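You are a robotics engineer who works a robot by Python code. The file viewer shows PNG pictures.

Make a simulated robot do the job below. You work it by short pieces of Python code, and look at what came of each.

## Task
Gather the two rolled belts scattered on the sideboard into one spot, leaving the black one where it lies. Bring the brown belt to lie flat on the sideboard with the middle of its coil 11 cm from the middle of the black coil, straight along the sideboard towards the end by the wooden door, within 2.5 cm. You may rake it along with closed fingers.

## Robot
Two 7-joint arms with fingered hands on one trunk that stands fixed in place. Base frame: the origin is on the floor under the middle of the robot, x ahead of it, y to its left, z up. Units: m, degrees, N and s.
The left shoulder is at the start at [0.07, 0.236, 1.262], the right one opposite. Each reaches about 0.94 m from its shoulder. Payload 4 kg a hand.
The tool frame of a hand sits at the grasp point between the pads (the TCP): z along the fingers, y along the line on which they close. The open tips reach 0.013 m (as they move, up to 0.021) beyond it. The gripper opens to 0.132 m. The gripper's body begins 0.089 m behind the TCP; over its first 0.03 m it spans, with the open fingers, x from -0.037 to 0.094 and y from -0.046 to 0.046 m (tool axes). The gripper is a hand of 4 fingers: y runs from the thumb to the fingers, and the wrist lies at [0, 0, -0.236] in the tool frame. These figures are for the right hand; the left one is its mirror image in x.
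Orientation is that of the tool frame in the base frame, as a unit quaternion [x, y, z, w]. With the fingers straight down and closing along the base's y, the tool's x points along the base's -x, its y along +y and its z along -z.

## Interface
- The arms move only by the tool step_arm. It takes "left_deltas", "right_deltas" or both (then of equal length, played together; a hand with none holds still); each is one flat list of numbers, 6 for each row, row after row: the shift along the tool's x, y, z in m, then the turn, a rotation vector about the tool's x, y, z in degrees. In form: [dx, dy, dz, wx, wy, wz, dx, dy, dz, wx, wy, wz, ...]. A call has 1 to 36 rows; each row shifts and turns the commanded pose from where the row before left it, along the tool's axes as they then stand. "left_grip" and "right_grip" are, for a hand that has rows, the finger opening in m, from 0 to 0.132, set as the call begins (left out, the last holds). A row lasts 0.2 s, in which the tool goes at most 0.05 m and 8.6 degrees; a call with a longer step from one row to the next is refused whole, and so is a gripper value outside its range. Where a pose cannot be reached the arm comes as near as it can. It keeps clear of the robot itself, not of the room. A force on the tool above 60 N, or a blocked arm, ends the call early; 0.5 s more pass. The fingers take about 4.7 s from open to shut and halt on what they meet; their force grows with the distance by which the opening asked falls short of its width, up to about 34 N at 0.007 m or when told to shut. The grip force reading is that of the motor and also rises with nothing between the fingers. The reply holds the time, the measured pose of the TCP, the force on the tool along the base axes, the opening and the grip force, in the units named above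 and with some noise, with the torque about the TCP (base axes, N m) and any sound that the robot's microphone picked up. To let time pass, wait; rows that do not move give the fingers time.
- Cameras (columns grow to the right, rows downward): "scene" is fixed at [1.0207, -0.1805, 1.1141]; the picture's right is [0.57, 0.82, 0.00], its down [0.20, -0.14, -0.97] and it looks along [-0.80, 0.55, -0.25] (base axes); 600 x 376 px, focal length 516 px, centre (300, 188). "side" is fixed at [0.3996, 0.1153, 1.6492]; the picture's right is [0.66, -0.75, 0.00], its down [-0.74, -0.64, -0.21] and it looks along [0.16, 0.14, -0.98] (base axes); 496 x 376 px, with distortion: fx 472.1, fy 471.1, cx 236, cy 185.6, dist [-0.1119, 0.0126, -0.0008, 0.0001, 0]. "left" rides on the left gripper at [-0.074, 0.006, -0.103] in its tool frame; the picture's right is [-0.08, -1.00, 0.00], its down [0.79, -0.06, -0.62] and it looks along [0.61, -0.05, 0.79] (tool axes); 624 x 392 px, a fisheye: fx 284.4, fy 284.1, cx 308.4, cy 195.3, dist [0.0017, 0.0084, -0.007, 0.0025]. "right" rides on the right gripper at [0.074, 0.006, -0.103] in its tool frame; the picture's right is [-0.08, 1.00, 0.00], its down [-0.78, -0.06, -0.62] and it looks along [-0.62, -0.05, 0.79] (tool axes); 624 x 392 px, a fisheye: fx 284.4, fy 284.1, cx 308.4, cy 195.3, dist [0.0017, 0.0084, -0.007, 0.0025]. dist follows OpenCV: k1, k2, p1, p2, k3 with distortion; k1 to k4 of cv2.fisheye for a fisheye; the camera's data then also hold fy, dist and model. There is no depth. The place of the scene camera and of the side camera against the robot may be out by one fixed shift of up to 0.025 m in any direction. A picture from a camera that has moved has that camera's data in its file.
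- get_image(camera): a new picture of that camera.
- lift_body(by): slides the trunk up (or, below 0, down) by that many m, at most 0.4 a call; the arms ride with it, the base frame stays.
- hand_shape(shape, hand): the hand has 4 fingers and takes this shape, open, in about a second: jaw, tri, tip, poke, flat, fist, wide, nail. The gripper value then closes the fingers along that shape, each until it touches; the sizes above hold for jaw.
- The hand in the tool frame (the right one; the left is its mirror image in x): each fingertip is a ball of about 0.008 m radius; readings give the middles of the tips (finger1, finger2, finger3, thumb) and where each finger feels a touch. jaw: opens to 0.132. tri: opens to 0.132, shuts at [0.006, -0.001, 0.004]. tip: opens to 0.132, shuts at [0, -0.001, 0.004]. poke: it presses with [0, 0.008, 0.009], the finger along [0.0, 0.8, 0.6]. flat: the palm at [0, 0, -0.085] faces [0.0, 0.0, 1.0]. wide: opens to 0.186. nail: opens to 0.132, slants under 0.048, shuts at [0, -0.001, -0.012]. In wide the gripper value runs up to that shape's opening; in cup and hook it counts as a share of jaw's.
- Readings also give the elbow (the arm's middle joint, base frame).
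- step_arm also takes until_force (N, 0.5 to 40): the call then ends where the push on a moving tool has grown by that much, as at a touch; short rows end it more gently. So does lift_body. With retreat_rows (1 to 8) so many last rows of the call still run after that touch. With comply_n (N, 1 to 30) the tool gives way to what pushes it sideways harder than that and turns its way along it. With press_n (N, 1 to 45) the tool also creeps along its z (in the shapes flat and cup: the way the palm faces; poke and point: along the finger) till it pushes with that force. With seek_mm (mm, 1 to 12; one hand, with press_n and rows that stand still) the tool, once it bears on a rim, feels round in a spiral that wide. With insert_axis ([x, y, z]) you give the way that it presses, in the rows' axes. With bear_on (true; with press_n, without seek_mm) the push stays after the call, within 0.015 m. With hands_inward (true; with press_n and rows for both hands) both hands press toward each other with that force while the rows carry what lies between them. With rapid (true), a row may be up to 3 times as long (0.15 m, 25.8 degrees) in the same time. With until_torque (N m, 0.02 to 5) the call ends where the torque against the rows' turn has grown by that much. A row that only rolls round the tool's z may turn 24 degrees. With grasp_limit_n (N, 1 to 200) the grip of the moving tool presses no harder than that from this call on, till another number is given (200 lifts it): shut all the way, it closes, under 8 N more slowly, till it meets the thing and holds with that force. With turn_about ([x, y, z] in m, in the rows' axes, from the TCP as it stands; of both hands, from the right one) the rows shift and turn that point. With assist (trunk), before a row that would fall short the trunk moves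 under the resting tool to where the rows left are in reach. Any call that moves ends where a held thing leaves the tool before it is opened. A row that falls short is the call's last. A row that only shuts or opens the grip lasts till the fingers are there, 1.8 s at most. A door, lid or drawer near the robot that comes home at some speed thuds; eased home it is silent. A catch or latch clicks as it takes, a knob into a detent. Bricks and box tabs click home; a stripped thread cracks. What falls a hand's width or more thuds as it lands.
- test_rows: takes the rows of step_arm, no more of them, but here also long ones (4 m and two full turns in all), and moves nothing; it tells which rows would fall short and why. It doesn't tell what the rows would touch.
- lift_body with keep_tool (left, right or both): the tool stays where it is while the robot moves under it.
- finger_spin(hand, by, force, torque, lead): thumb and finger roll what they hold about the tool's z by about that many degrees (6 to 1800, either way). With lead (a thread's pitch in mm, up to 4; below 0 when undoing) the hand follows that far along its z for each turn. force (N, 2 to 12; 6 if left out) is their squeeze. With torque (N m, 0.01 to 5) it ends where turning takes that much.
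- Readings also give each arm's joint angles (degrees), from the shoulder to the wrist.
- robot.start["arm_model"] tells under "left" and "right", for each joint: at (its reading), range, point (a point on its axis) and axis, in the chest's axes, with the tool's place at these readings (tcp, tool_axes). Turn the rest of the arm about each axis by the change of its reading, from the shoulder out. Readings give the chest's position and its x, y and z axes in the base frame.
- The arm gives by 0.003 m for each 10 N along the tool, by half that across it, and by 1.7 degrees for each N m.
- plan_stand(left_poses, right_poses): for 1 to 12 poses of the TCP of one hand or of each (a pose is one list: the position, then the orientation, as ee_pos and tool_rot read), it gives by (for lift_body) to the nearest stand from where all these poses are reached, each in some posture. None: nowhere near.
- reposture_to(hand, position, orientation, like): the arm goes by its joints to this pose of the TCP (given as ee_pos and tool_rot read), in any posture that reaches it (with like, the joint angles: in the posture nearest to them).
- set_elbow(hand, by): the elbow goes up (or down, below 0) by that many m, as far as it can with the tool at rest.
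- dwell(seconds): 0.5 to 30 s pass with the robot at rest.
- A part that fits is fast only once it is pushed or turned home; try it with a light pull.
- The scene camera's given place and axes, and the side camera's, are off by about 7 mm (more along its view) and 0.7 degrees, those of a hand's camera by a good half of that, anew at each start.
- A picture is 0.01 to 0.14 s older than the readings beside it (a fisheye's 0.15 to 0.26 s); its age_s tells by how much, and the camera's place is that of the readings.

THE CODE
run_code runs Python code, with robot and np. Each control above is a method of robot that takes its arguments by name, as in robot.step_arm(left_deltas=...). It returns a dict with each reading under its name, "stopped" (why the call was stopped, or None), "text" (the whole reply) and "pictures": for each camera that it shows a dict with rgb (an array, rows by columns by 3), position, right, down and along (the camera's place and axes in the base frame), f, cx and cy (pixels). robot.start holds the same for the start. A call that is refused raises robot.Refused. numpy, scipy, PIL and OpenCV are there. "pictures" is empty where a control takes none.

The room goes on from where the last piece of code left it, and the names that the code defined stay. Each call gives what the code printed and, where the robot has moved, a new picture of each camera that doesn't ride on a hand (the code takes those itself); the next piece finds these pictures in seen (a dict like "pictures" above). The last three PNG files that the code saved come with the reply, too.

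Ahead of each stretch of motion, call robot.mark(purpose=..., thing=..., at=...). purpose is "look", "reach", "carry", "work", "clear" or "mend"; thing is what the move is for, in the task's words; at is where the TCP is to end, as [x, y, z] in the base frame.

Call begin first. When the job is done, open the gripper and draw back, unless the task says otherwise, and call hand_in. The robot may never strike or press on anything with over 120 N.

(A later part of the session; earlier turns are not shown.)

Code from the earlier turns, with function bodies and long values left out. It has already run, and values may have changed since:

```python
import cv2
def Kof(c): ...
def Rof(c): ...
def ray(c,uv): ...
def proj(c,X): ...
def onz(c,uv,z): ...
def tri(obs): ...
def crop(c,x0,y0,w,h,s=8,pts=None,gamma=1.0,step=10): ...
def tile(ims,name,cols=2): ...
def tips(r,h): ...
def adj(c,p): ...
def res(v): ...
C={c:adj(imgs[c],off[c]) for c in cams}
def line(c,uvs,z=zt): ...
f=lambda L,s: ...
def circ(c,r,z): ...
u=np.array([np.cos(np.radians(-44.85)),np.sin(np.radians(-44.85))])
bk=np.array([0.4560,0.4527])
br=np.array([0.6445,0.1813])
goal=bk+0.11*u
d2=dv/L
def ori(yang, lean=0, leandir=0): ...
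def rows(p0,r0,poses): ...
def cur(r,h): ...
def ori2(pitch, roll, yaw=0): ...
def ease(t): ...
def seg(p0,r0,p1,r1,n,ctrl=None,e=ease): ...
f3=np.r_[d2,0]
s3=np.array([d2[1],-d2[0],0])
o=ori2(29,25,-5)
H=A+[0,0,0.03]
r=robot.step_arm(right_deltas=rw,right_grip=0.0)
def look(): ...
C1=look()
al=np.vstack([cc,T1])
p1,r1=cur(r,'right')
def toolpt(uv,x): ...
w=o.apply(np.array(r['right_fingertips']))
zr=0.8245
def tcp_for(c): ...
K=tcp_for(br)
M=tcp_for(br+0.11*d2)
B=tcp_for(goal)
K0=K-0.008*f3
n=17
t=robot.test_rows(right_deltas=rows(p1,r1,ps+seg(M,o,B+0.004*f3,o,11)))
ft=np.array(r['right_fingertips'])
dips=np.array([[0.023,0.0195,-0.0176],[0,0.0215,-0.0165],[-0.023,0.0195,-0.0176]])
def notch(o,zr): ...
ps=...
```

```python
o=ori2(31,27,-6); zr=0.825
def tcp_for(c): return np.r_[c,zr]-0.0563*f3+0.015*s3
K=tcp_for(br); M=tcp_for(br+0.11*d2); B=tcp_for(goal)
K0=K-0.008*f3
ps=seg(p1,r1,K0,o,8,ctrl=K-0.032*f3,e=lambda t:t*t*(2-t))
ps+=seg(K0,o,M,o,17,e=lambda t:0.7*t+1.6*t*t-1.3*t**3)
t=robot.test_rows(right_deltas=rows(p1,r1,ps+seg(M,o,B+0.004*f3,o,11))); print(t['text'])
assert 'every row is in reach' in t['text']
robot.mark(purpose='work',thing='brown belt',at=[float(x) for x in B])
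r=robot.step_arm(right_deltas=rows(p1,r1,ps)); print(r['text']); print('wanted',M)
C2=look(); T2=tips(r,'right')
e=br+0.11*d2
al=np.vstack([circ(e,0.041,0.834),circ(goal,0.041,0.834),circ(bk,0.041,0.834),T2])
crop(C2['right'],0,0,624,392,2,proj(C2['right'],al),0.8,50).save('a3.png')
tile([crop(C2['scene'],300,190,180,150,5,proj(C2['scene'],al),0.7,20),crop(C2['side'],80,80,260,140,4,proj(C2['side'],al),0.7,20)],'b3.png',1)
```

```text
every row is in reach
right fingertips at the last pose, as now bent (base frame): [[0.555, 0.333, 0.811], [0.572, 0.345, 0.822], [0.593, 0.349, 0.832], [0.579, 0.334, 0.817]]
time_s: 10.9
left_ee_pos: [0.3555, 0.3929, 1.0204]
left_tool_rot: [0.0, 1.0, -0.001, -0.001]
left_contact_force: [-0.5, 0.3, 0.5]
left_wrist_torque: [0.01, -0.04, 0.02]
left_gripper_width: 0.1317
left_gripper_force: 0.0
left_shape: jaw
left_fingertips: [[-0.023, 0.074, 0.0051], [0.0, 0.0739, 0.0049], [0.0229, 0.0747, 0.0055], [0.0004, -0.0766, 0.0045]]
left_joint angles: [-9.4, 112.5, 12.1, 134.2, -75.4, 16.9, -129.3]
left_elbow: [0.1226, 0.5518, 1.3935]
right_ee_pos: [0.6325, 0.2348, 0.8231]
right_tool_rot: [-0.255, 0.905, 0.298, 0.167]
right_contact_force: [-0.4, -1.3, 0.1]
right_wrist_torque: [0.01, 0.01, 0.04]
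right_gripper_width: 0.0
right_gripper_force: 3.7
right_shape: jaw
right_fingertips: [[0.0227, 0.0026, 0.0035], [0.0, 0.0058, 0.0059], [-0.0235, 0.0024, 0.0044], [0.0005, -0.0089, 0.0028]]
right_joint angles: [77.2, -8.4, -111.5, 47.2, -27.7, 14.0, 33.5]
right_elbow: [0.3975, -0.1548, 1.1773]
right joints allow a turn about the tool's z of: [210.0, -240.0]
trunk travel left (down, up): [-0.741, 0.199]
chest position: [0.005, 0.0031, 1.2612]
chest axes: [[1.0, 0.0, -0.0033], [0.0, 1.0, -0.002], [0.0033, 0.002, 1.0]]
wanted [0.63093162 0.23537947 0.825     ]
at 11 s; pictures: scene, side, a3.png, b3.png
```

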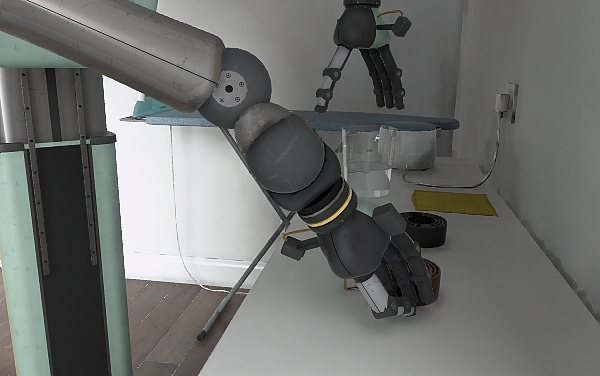

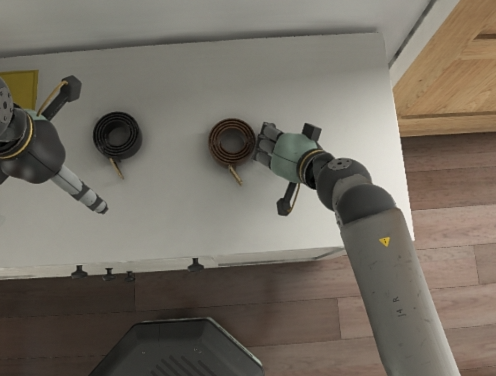

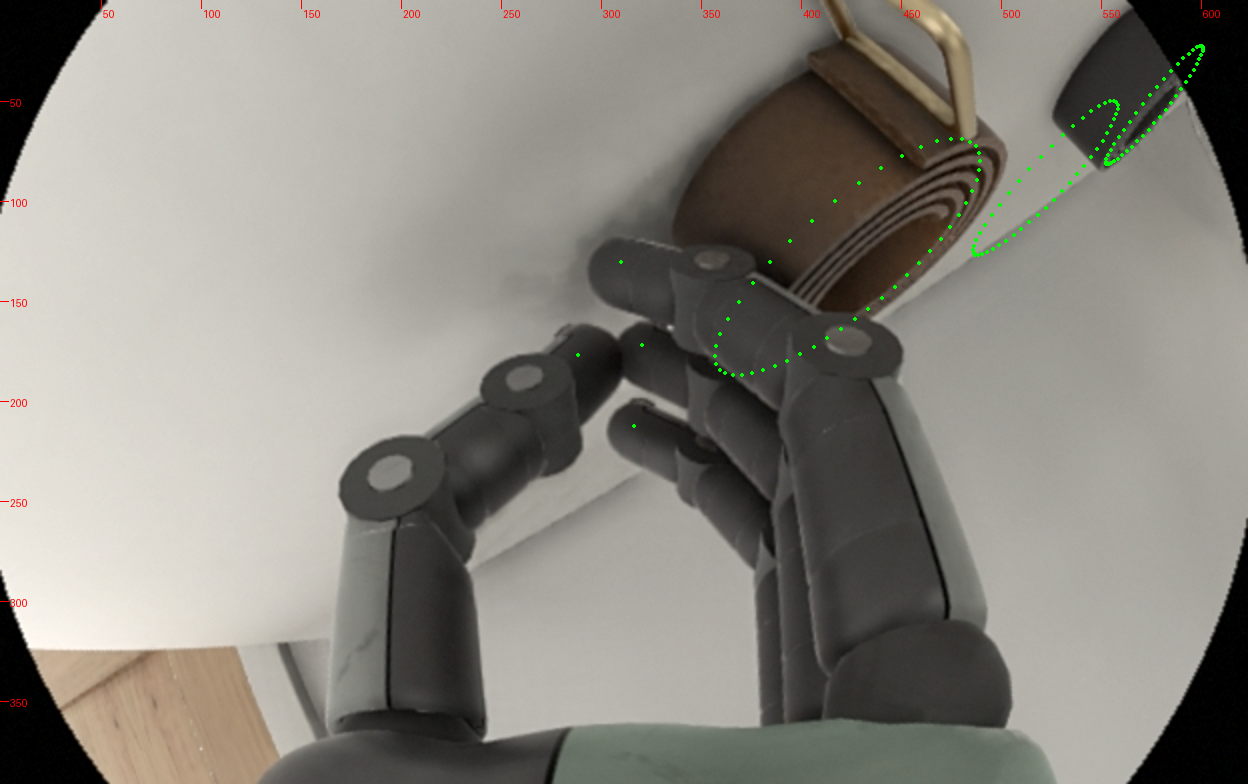

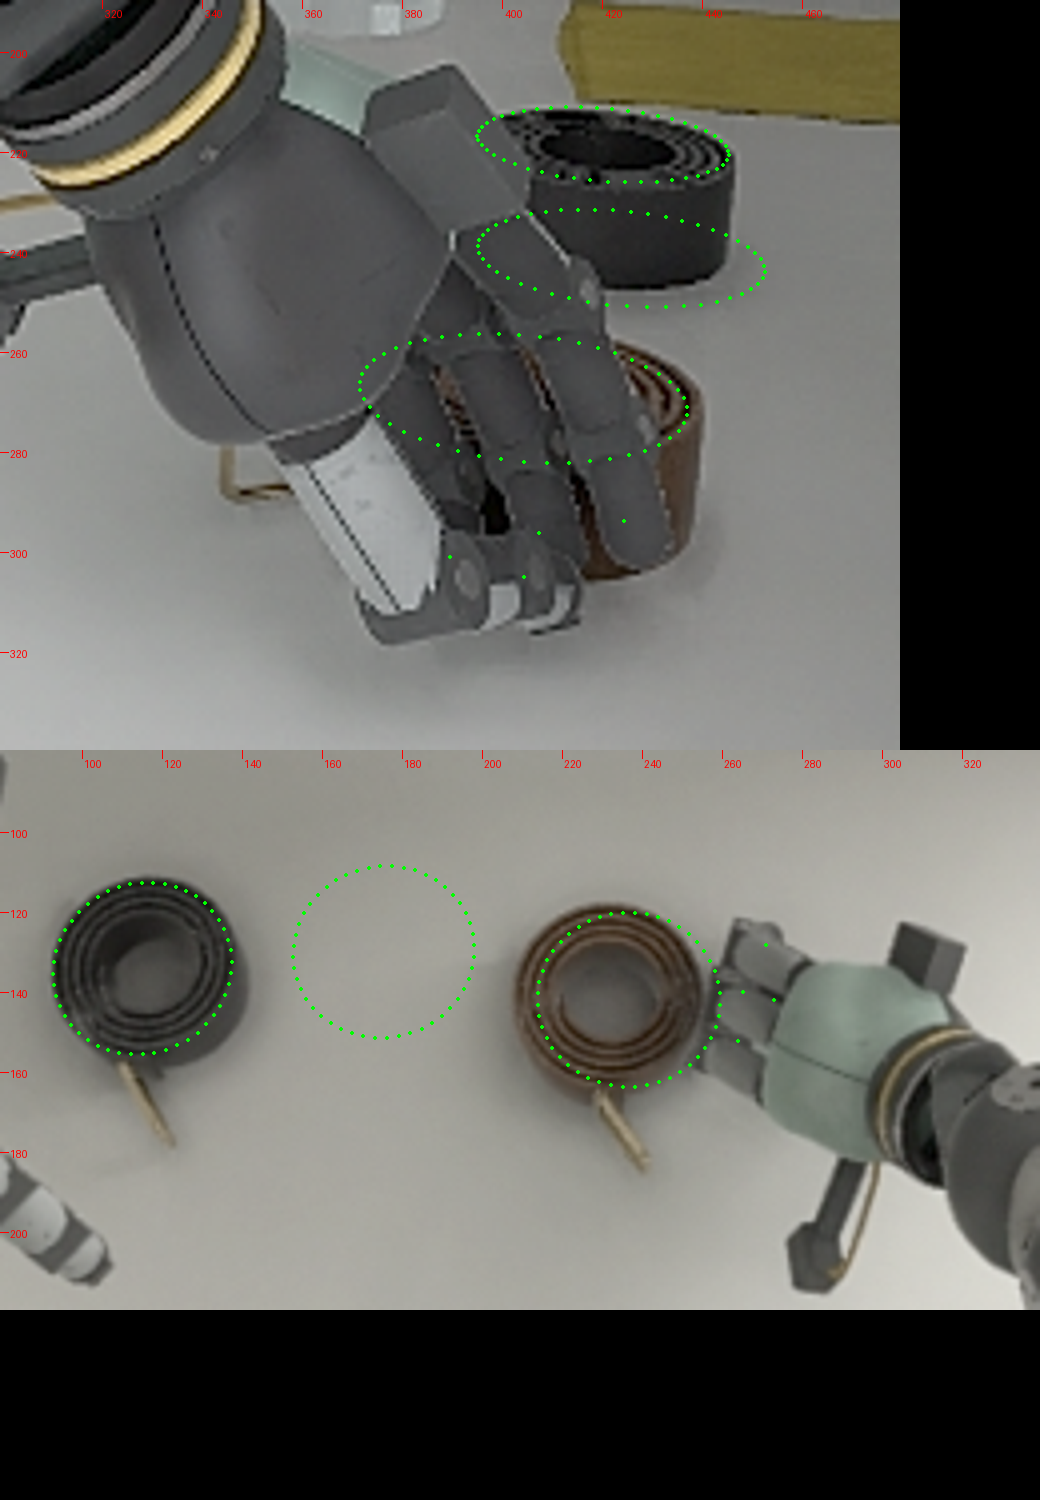

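```python
now=onz(C2['side'],(231.6,140.3),0.834)[:2]; print(now,(now-e)@d2,(now-e)@s3[:2])
al=np.vstack([circ(now,0.041,0.835),circ(now,0.041,0.799)])
tile([crop(C2['right'],300,0,220,200,4,proj(C2['right'],al),0.7,50),crop(C2['side'],195,105,100,90,8,proj(C2['side'],al),0.6,10),crop(C2['scene'],335,240,115,80,7,proj(C2['scene'],al),0.6,10),crop(C2['side'],195,105,100,90,8,None,0.6,10)],'a4.png')
print(tri([(C2['right'],(403.5,27)),(C2['side'],(235,168.5))]))
print('buckle bottom outer',tri([(C2['scene'],(345,289)),(C2['side'],(240,183.5))]))
print('buckle root top',tri([(C2['right'],(482,66)),(C2['side'],(229.5,165.5))]))
print('buckle outer top',tri([(C2['right'],(474,17)),(C2['side'],(240,181))]))
```

```text
[0.58591854 0.28550066] 0.009536777939506805 0.0007231225037591948
(array([0.55763911, 0.25175698, 0.80244176]), [0.0009, 0.0009])
buckle bottom outer (array([0.54056621, 0.22461837, 0.80010286]), [0.0022, 0.0022])
buckle root top (array([0.54868731, 0.25706013, 0.83639748]), [0.0008, 0.0008])
buckle outer top (array([0.54032067, 0.22493914, 0.83584823]), [0.0013, 0.0013])
at 11 s; pictures: a4.png
```

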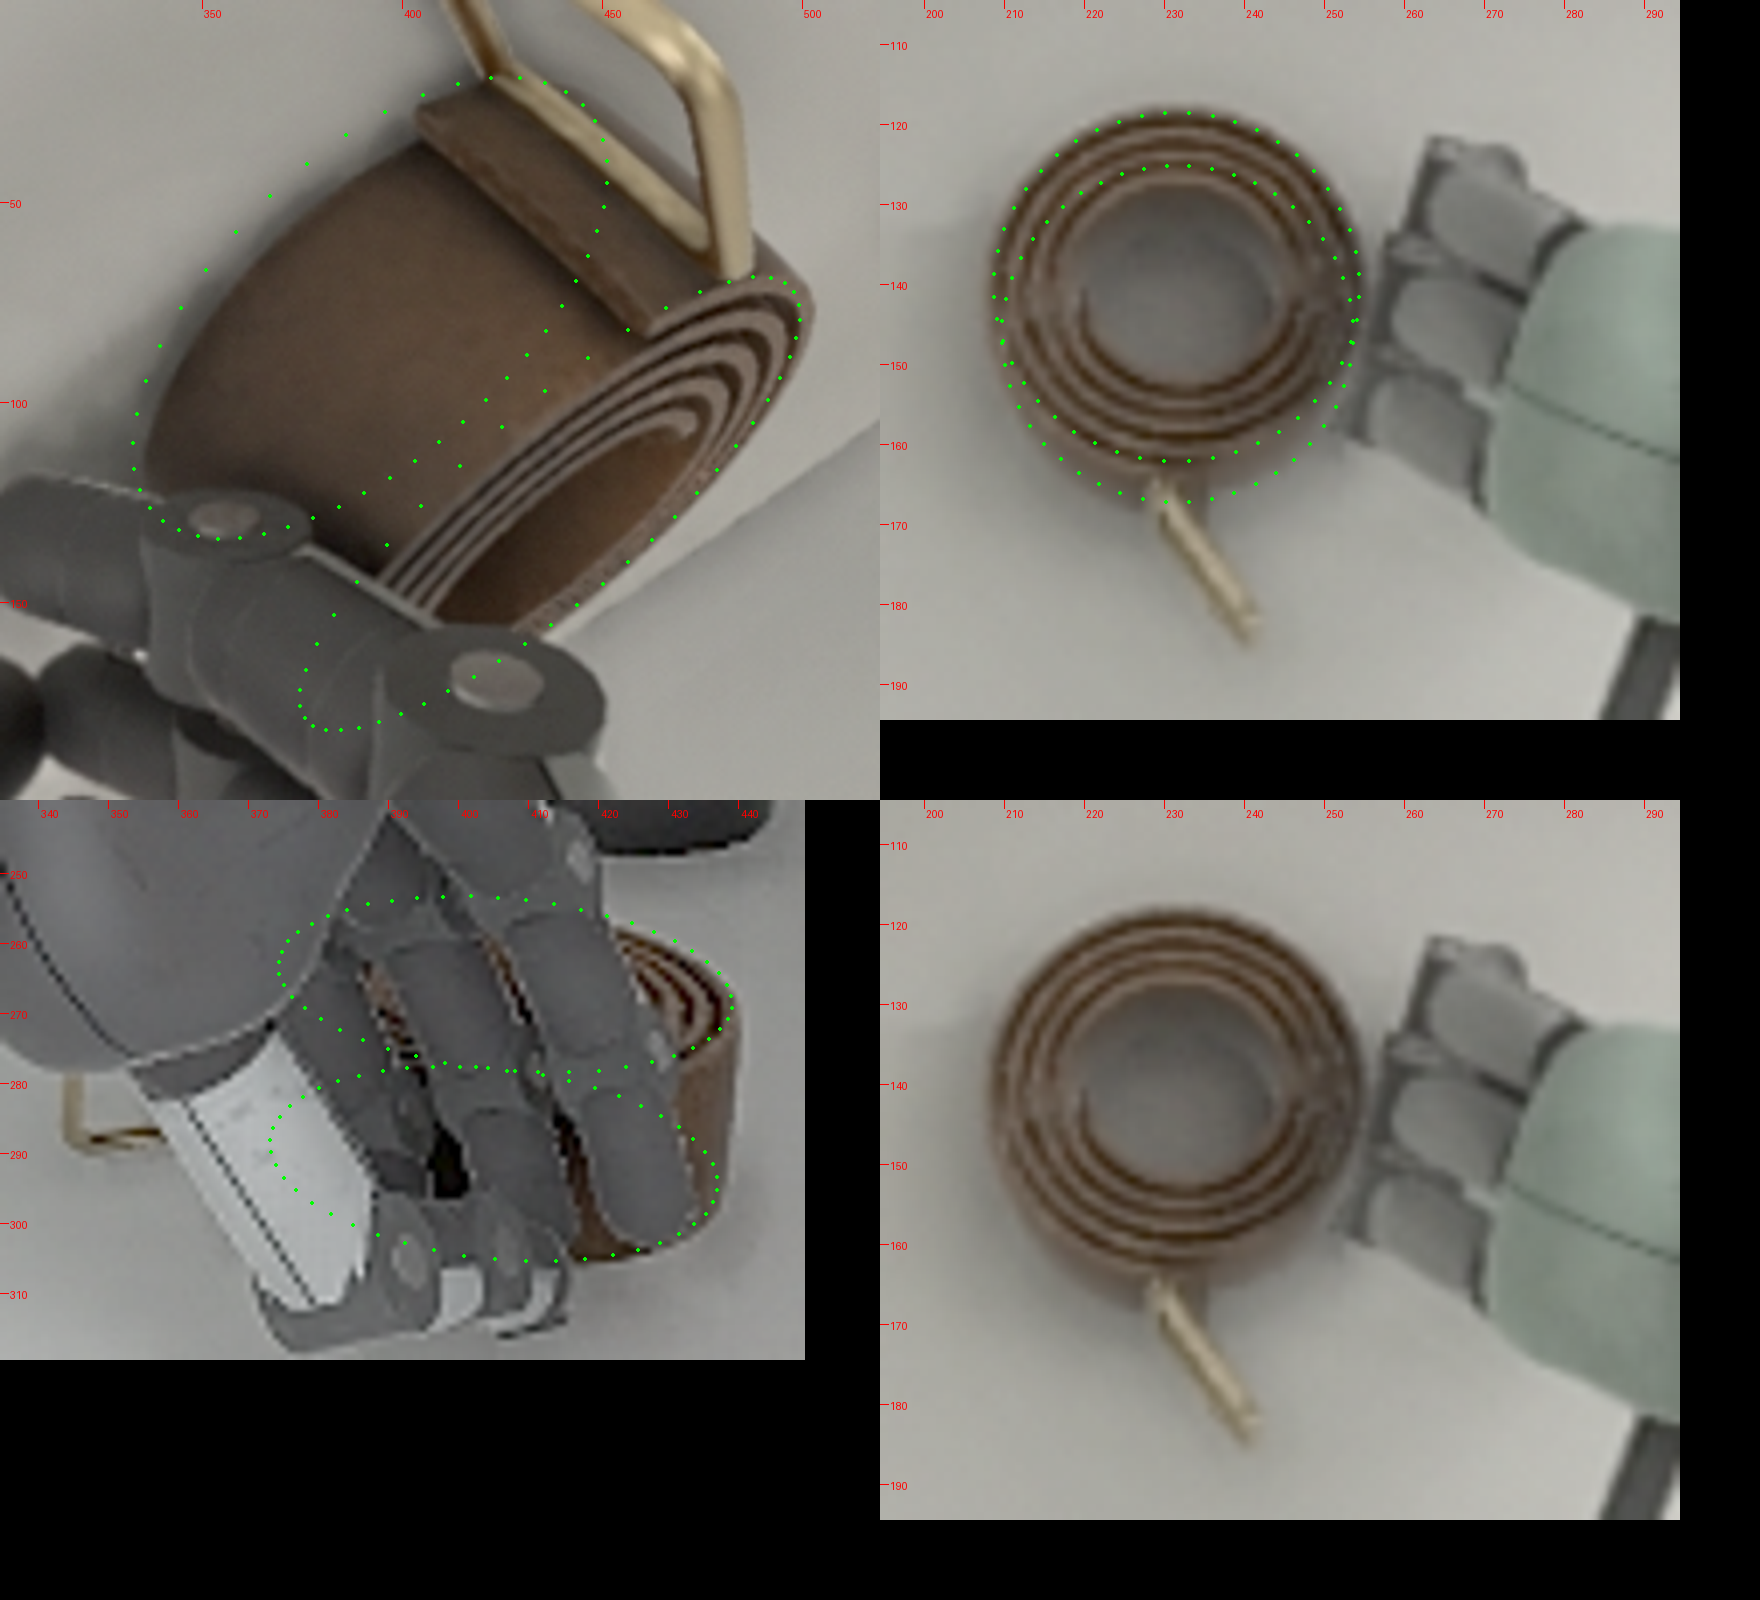

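```python
bk2=onz(C2['side'],(115.2,133.5),0.834)[:2]; goal2=bk2+0.11*u; print(bk2,goal2)
p2,r2=cur(r,'right')
B=p2+np.r_[(goal+goal2)/2-now,0.0]
ps=seg(p2,o,B,o,16)
t=robot.test_rows(right_deltas=rows(p2,o,ps)); print(t['text'])
assert 'every row is in reach' in t['text']
robot.mark(purpose='work',thing='brown belt',at=[float(x) for x in B])
r=robot.step_arm(right_deltas=rows(p2,o,ps)); print(r['text']); print('wanted',B)
C3=look()
al=np.vstack([circ(goal,0.041,0.834),circ(bk,0.041,0.834)])
tile([crop(C3['right'],250,0,374,250,3,proj(C3['right'],al),0.8,50),crop(C3['side'],80,90,160,100,7,proj(C3['side'],al),0.7,10)],'b5.png',1)
```

```text
[0.45671598 0.45290996] [0.53470109 0.37533211]
every row is in reach
right fingertips at the last pose, as now bent (base frame): [[0.562, 0.321, 0.811], [0.578, 0.333, 0.822], [0.599, 0.337, 0.832], [0.586, 0.321, 0.817]]
time_s: 14.4
left_ee_pos: [0.3554, 0.3929, 1.0205]
left_tool_rot: [0.0, 1.0, -0.001, -0.001]
left_contact_force: [-0.2, -0.3, 1.0]
left_wrist_torque: [0.01, -0.02, 0.01]
left_gripper_width: 0.1317
left_gripper_force: 0.1
left_shape: jaw
left_fingertips: [[-0.023, 0.074, 0.0051], [0.0, 0.0739, 0.0049], [0.0229, 0.0747, 0.0055], [0.0004, -0.0766, 0.0045]]
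left_joint angles: [-9.6, 112.6, 12.2, 134.2, -75.3, 16.9, -129.2]
left_elbow: [0.126, 0.5526, 1.3942]
right_ee_pos: [0.5808, 0.3261, 0.8235]
right_tool_rot: [-0.255, 0.904, 0.299, 0.167]
right_contact_force: [-0.3, -0.9, 0.3]
right_wrist_torque: [0.02, 0.01, 0.01]
right_gripper_width: 0.0
right_gripper_force: 2.3
right_shape: jaw
right_fingertips: [[0.0227, 0.0026, 0.0035], [0.0, 0.0058, 0.0059], [-0.0235, 0.0024, 0.0044], [0.0005, -0.0089, 0.0028]]
right_joint angles: [75.1, -20.4, -112.4, 40.8, -28.4, 10.2, 37.9]
right_elbow: [0.3718, -0.0877, 1.1681]
right joints allow a turn about the tool's z of: [110.0, -230.0]
trunk travel left (down, up): [-0.741, 0.199]
chest position: [0.0048, 0.0036, 1.2615]
chest axes: [[1.0, 0.0, -0.0031], [0.0, 1.0, -0.0023], [0.0031, 0.0023, 1.0]]
wanted [0.58092456 0.32452648 0.8231    ]
at 14 s; pictures: scene, side, b5.png
```

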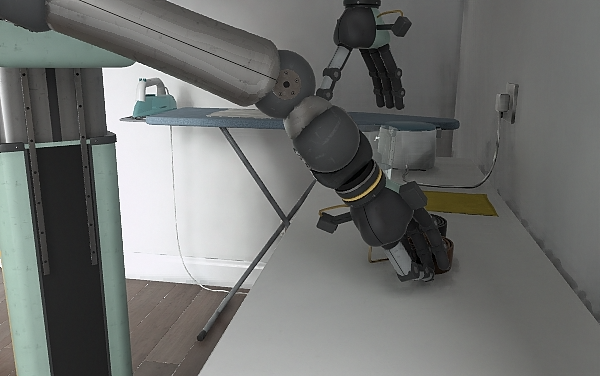

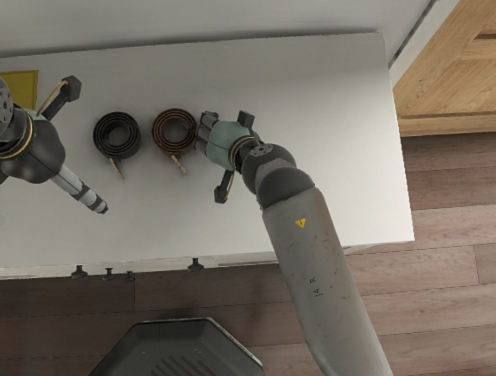

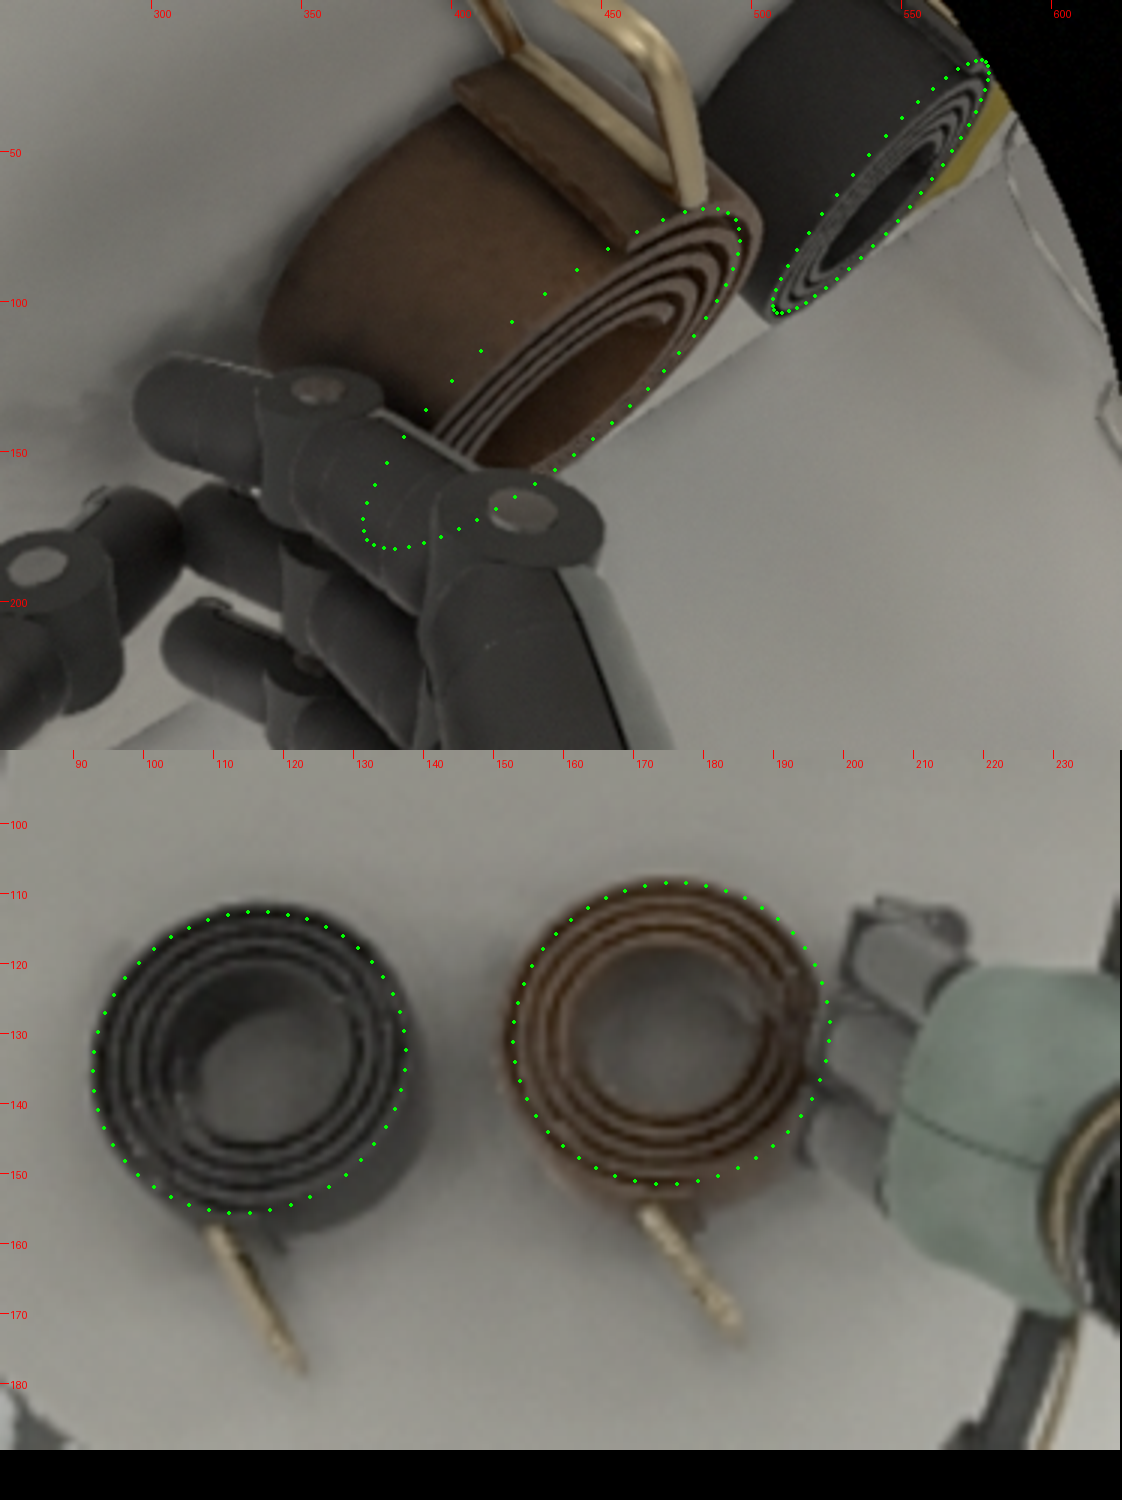

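```python
p3,r3=cur(r,'right')
E1=p3-0.03*f3+[0,0,0.02]; E2=p3-0.17*f3-0.06*s3+[0,0,0.18]
ps1=seg(p3,o,E1,o,4,ctrl=p3-0.018*f3)
ps2=seg(E1,o,E2,o,20)
t=robot.test_rows(right_deltas=rows(p3,o,ps1+ps2)); print(t['text'])
assert 'every row is in reach' in t['text']
robot.mark(purpose='clear',thing='brown belt',at=[float(x) for x in E2])
r=robot.step_arm(right_deltas=rows(p3,o,ps1)); assert r['stopped'] is None, r['text']
r=robot.step_arm(right_deltas=rows(E1,o,ps2),right_grip=0.132); print(r['text'])
C4=look()
al=np.vstack([circ(goal,0.041,0.834),circ(bk,0.041,0.834)])
tile([crop(C4['scene'],330,190,160,100,7,proj(C4['scene'],al),0.7,10),crop(C4['side'],80,90,160,100,7,proj(C4['side'],al),0.7,10)],'b6.png',1)
def fitc(c,g):
    im=cv2.GaussianBlur(c['rgb'][:,:,2].astype(np.float32),(0,0),0.6)
    from scipy.ndimage import map_coordinates
    from scipy.optimize import minimize
    def sc(x):
        a=proj(c,circ(x,x[2]+0.002,0.834));b=proj(c,circ(x,x[2]-0.002,0.834))
        return -(map_coordinates(im,a.T[::-1],order=1)-map_coordinates(im,b.T[::-1],order=1)).mean()
    x0=np.r_[g,0.042]
    return minimize(sc,x0,method='Nelder-Mead',options=dict(initial_simplex=np.vstack([x0,x0+0.002*np.eye(3)]),xatol=1e-5)).x
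a0=fitc(C['side'],bk);a=fitc(C4['side'],bk);b=fitc(C4['side'],goal)
print('black before/after',a0.round(4),a.round(4),'brown',b.round(4))
dd=b[:2]-a[:2]; print('along',dd@u,'across',dd@np.array([-u[1],u[0]]))
```

```text
every row is in reach
right fingertips at the last pose, as now bent (base frame): [[0.592, 0.144, 0.991], [0.609, 0.156, 1.002], [0.63, 0.16, 1.012], [0.617, 0.144, 0.998]]
time_s: 19.8
left_ee_pos: [0.3555, 0.3929, 1.0204]
left_tool_rot: [0.0, 1.0, -0.001, -0.001]
left_contact_force: [0.4, 0.7, 1.1]
left_wrist_torque: [0.01, -0.03, -0.02]
left_gripper_width: 0.1317
left_gripper_force: 0.1
left_shape: jaw
left_fingertips: [[-0.023, 0.074, 0.0051], [0.0, 0.0739, 0.0049], [0.0229, 0.0747, 0.0055], [0.0004, -0.0766, 0.0045]]
left_joint angles: [-9.5, 112.4, 11.9, 134.1, -75.3, 16.7, -129.5]
left_elbow: [0.1235, 0.5555, 1.3935]
right_ee_pos: [0.6114, 0.1485, 1.0039]
right_tool_rot: [-0.254, 0.904, 0.299, 0.169]
right_contact_force: [0.6, 0.2, 0.0]
right_wrist_torque: [0.0, 0.03, -0.01]
right_gripper_width: 0.1317
right_gripper_force: 0.1
right_shape: jaw
right_fingertips: [[0.0225, 0.0744, 0.0058], [-0.0007, 0.074, 0.0051], [-0.0225, 0.0746, 0.0062], [-0.0002, -0.0752, 0.0036]]
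right_joint angles: [96.5, 14.1, -103.0, 83.2, -38.8, 10.4, 44.2]
right_elbow: [0.4145, -0.2881, 1.2938]
right joints allow a turn about the tool's z of: [150.0, -240.0]
trunk travel left (down, up): [-0.741, 0.199]
chest position: [0.0037, 0.0019, 1.2621]
chest axes: [[1.0, 0.0, -0.0032], [0.0, 1.0, -0.0015], [0.0032, 0.0015, 1.0]]
black before/after [0.4569 0.4518 0.0431] [0.4568 0.4516 0.0432] brown [0.5325 0.377  0.042 ]
along 0.1062486399870278 across 0.0004921667096687277
at 20 s; pictures: scene, side, b6.png
```

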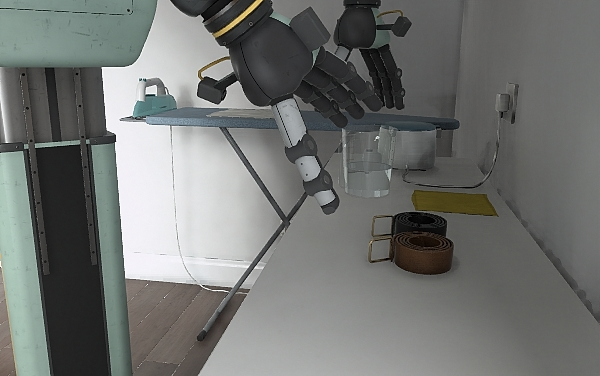

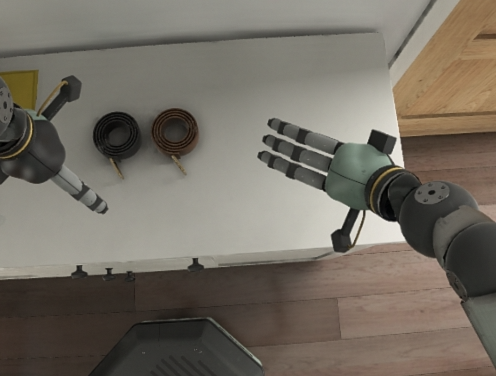

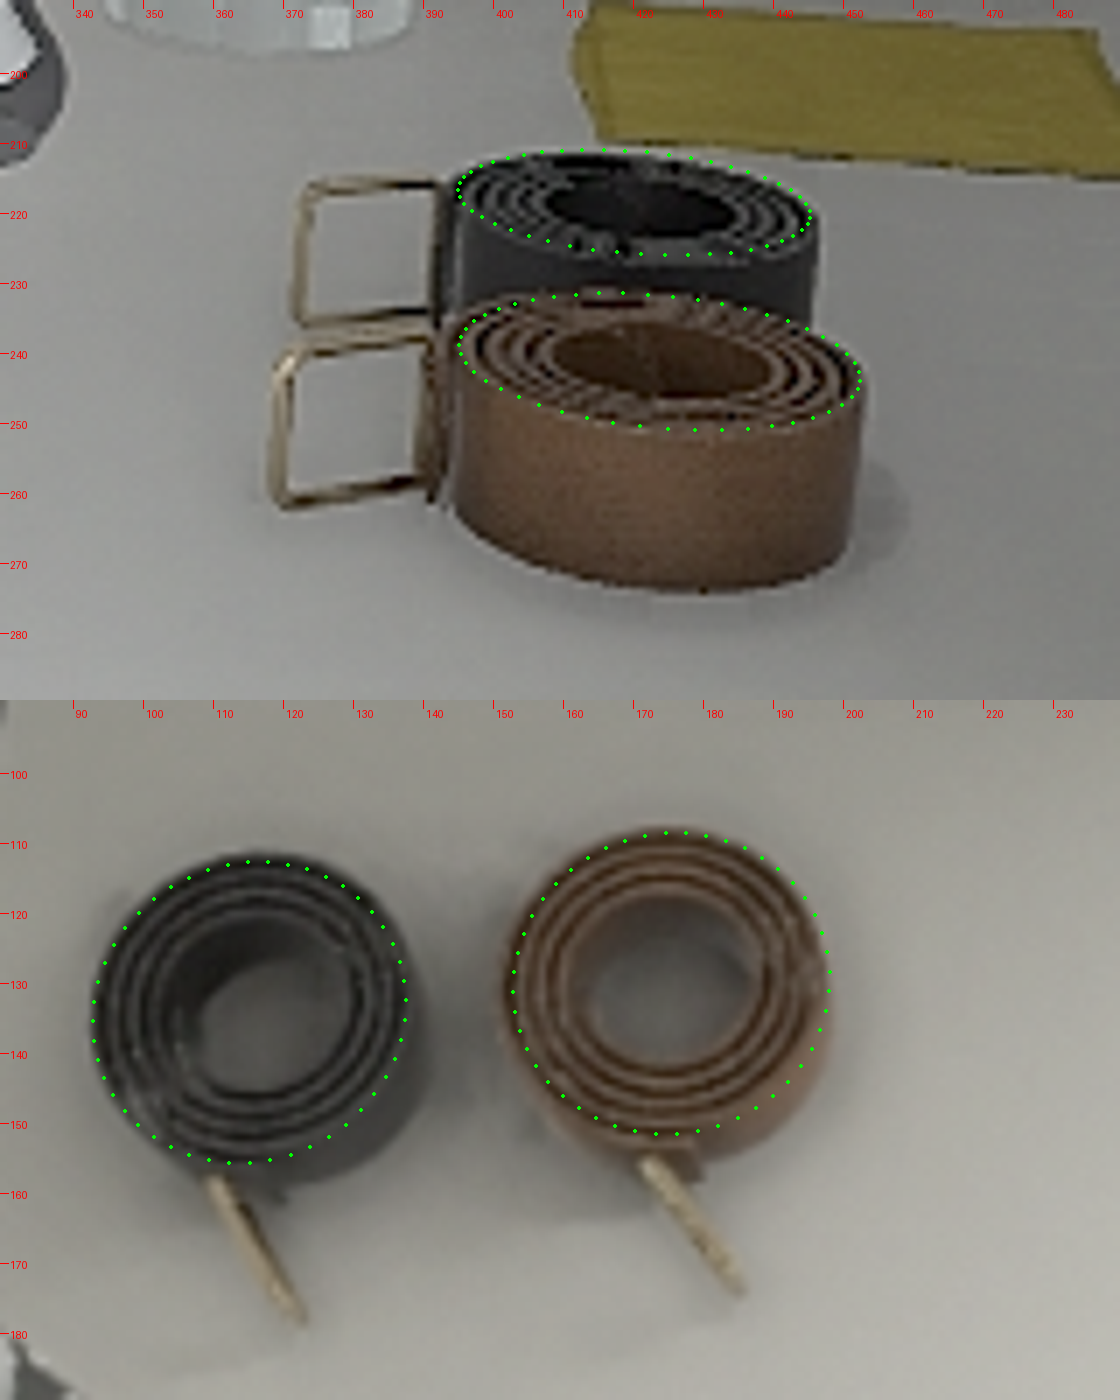

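Request:
hand_in()

```text
Handed in.
```

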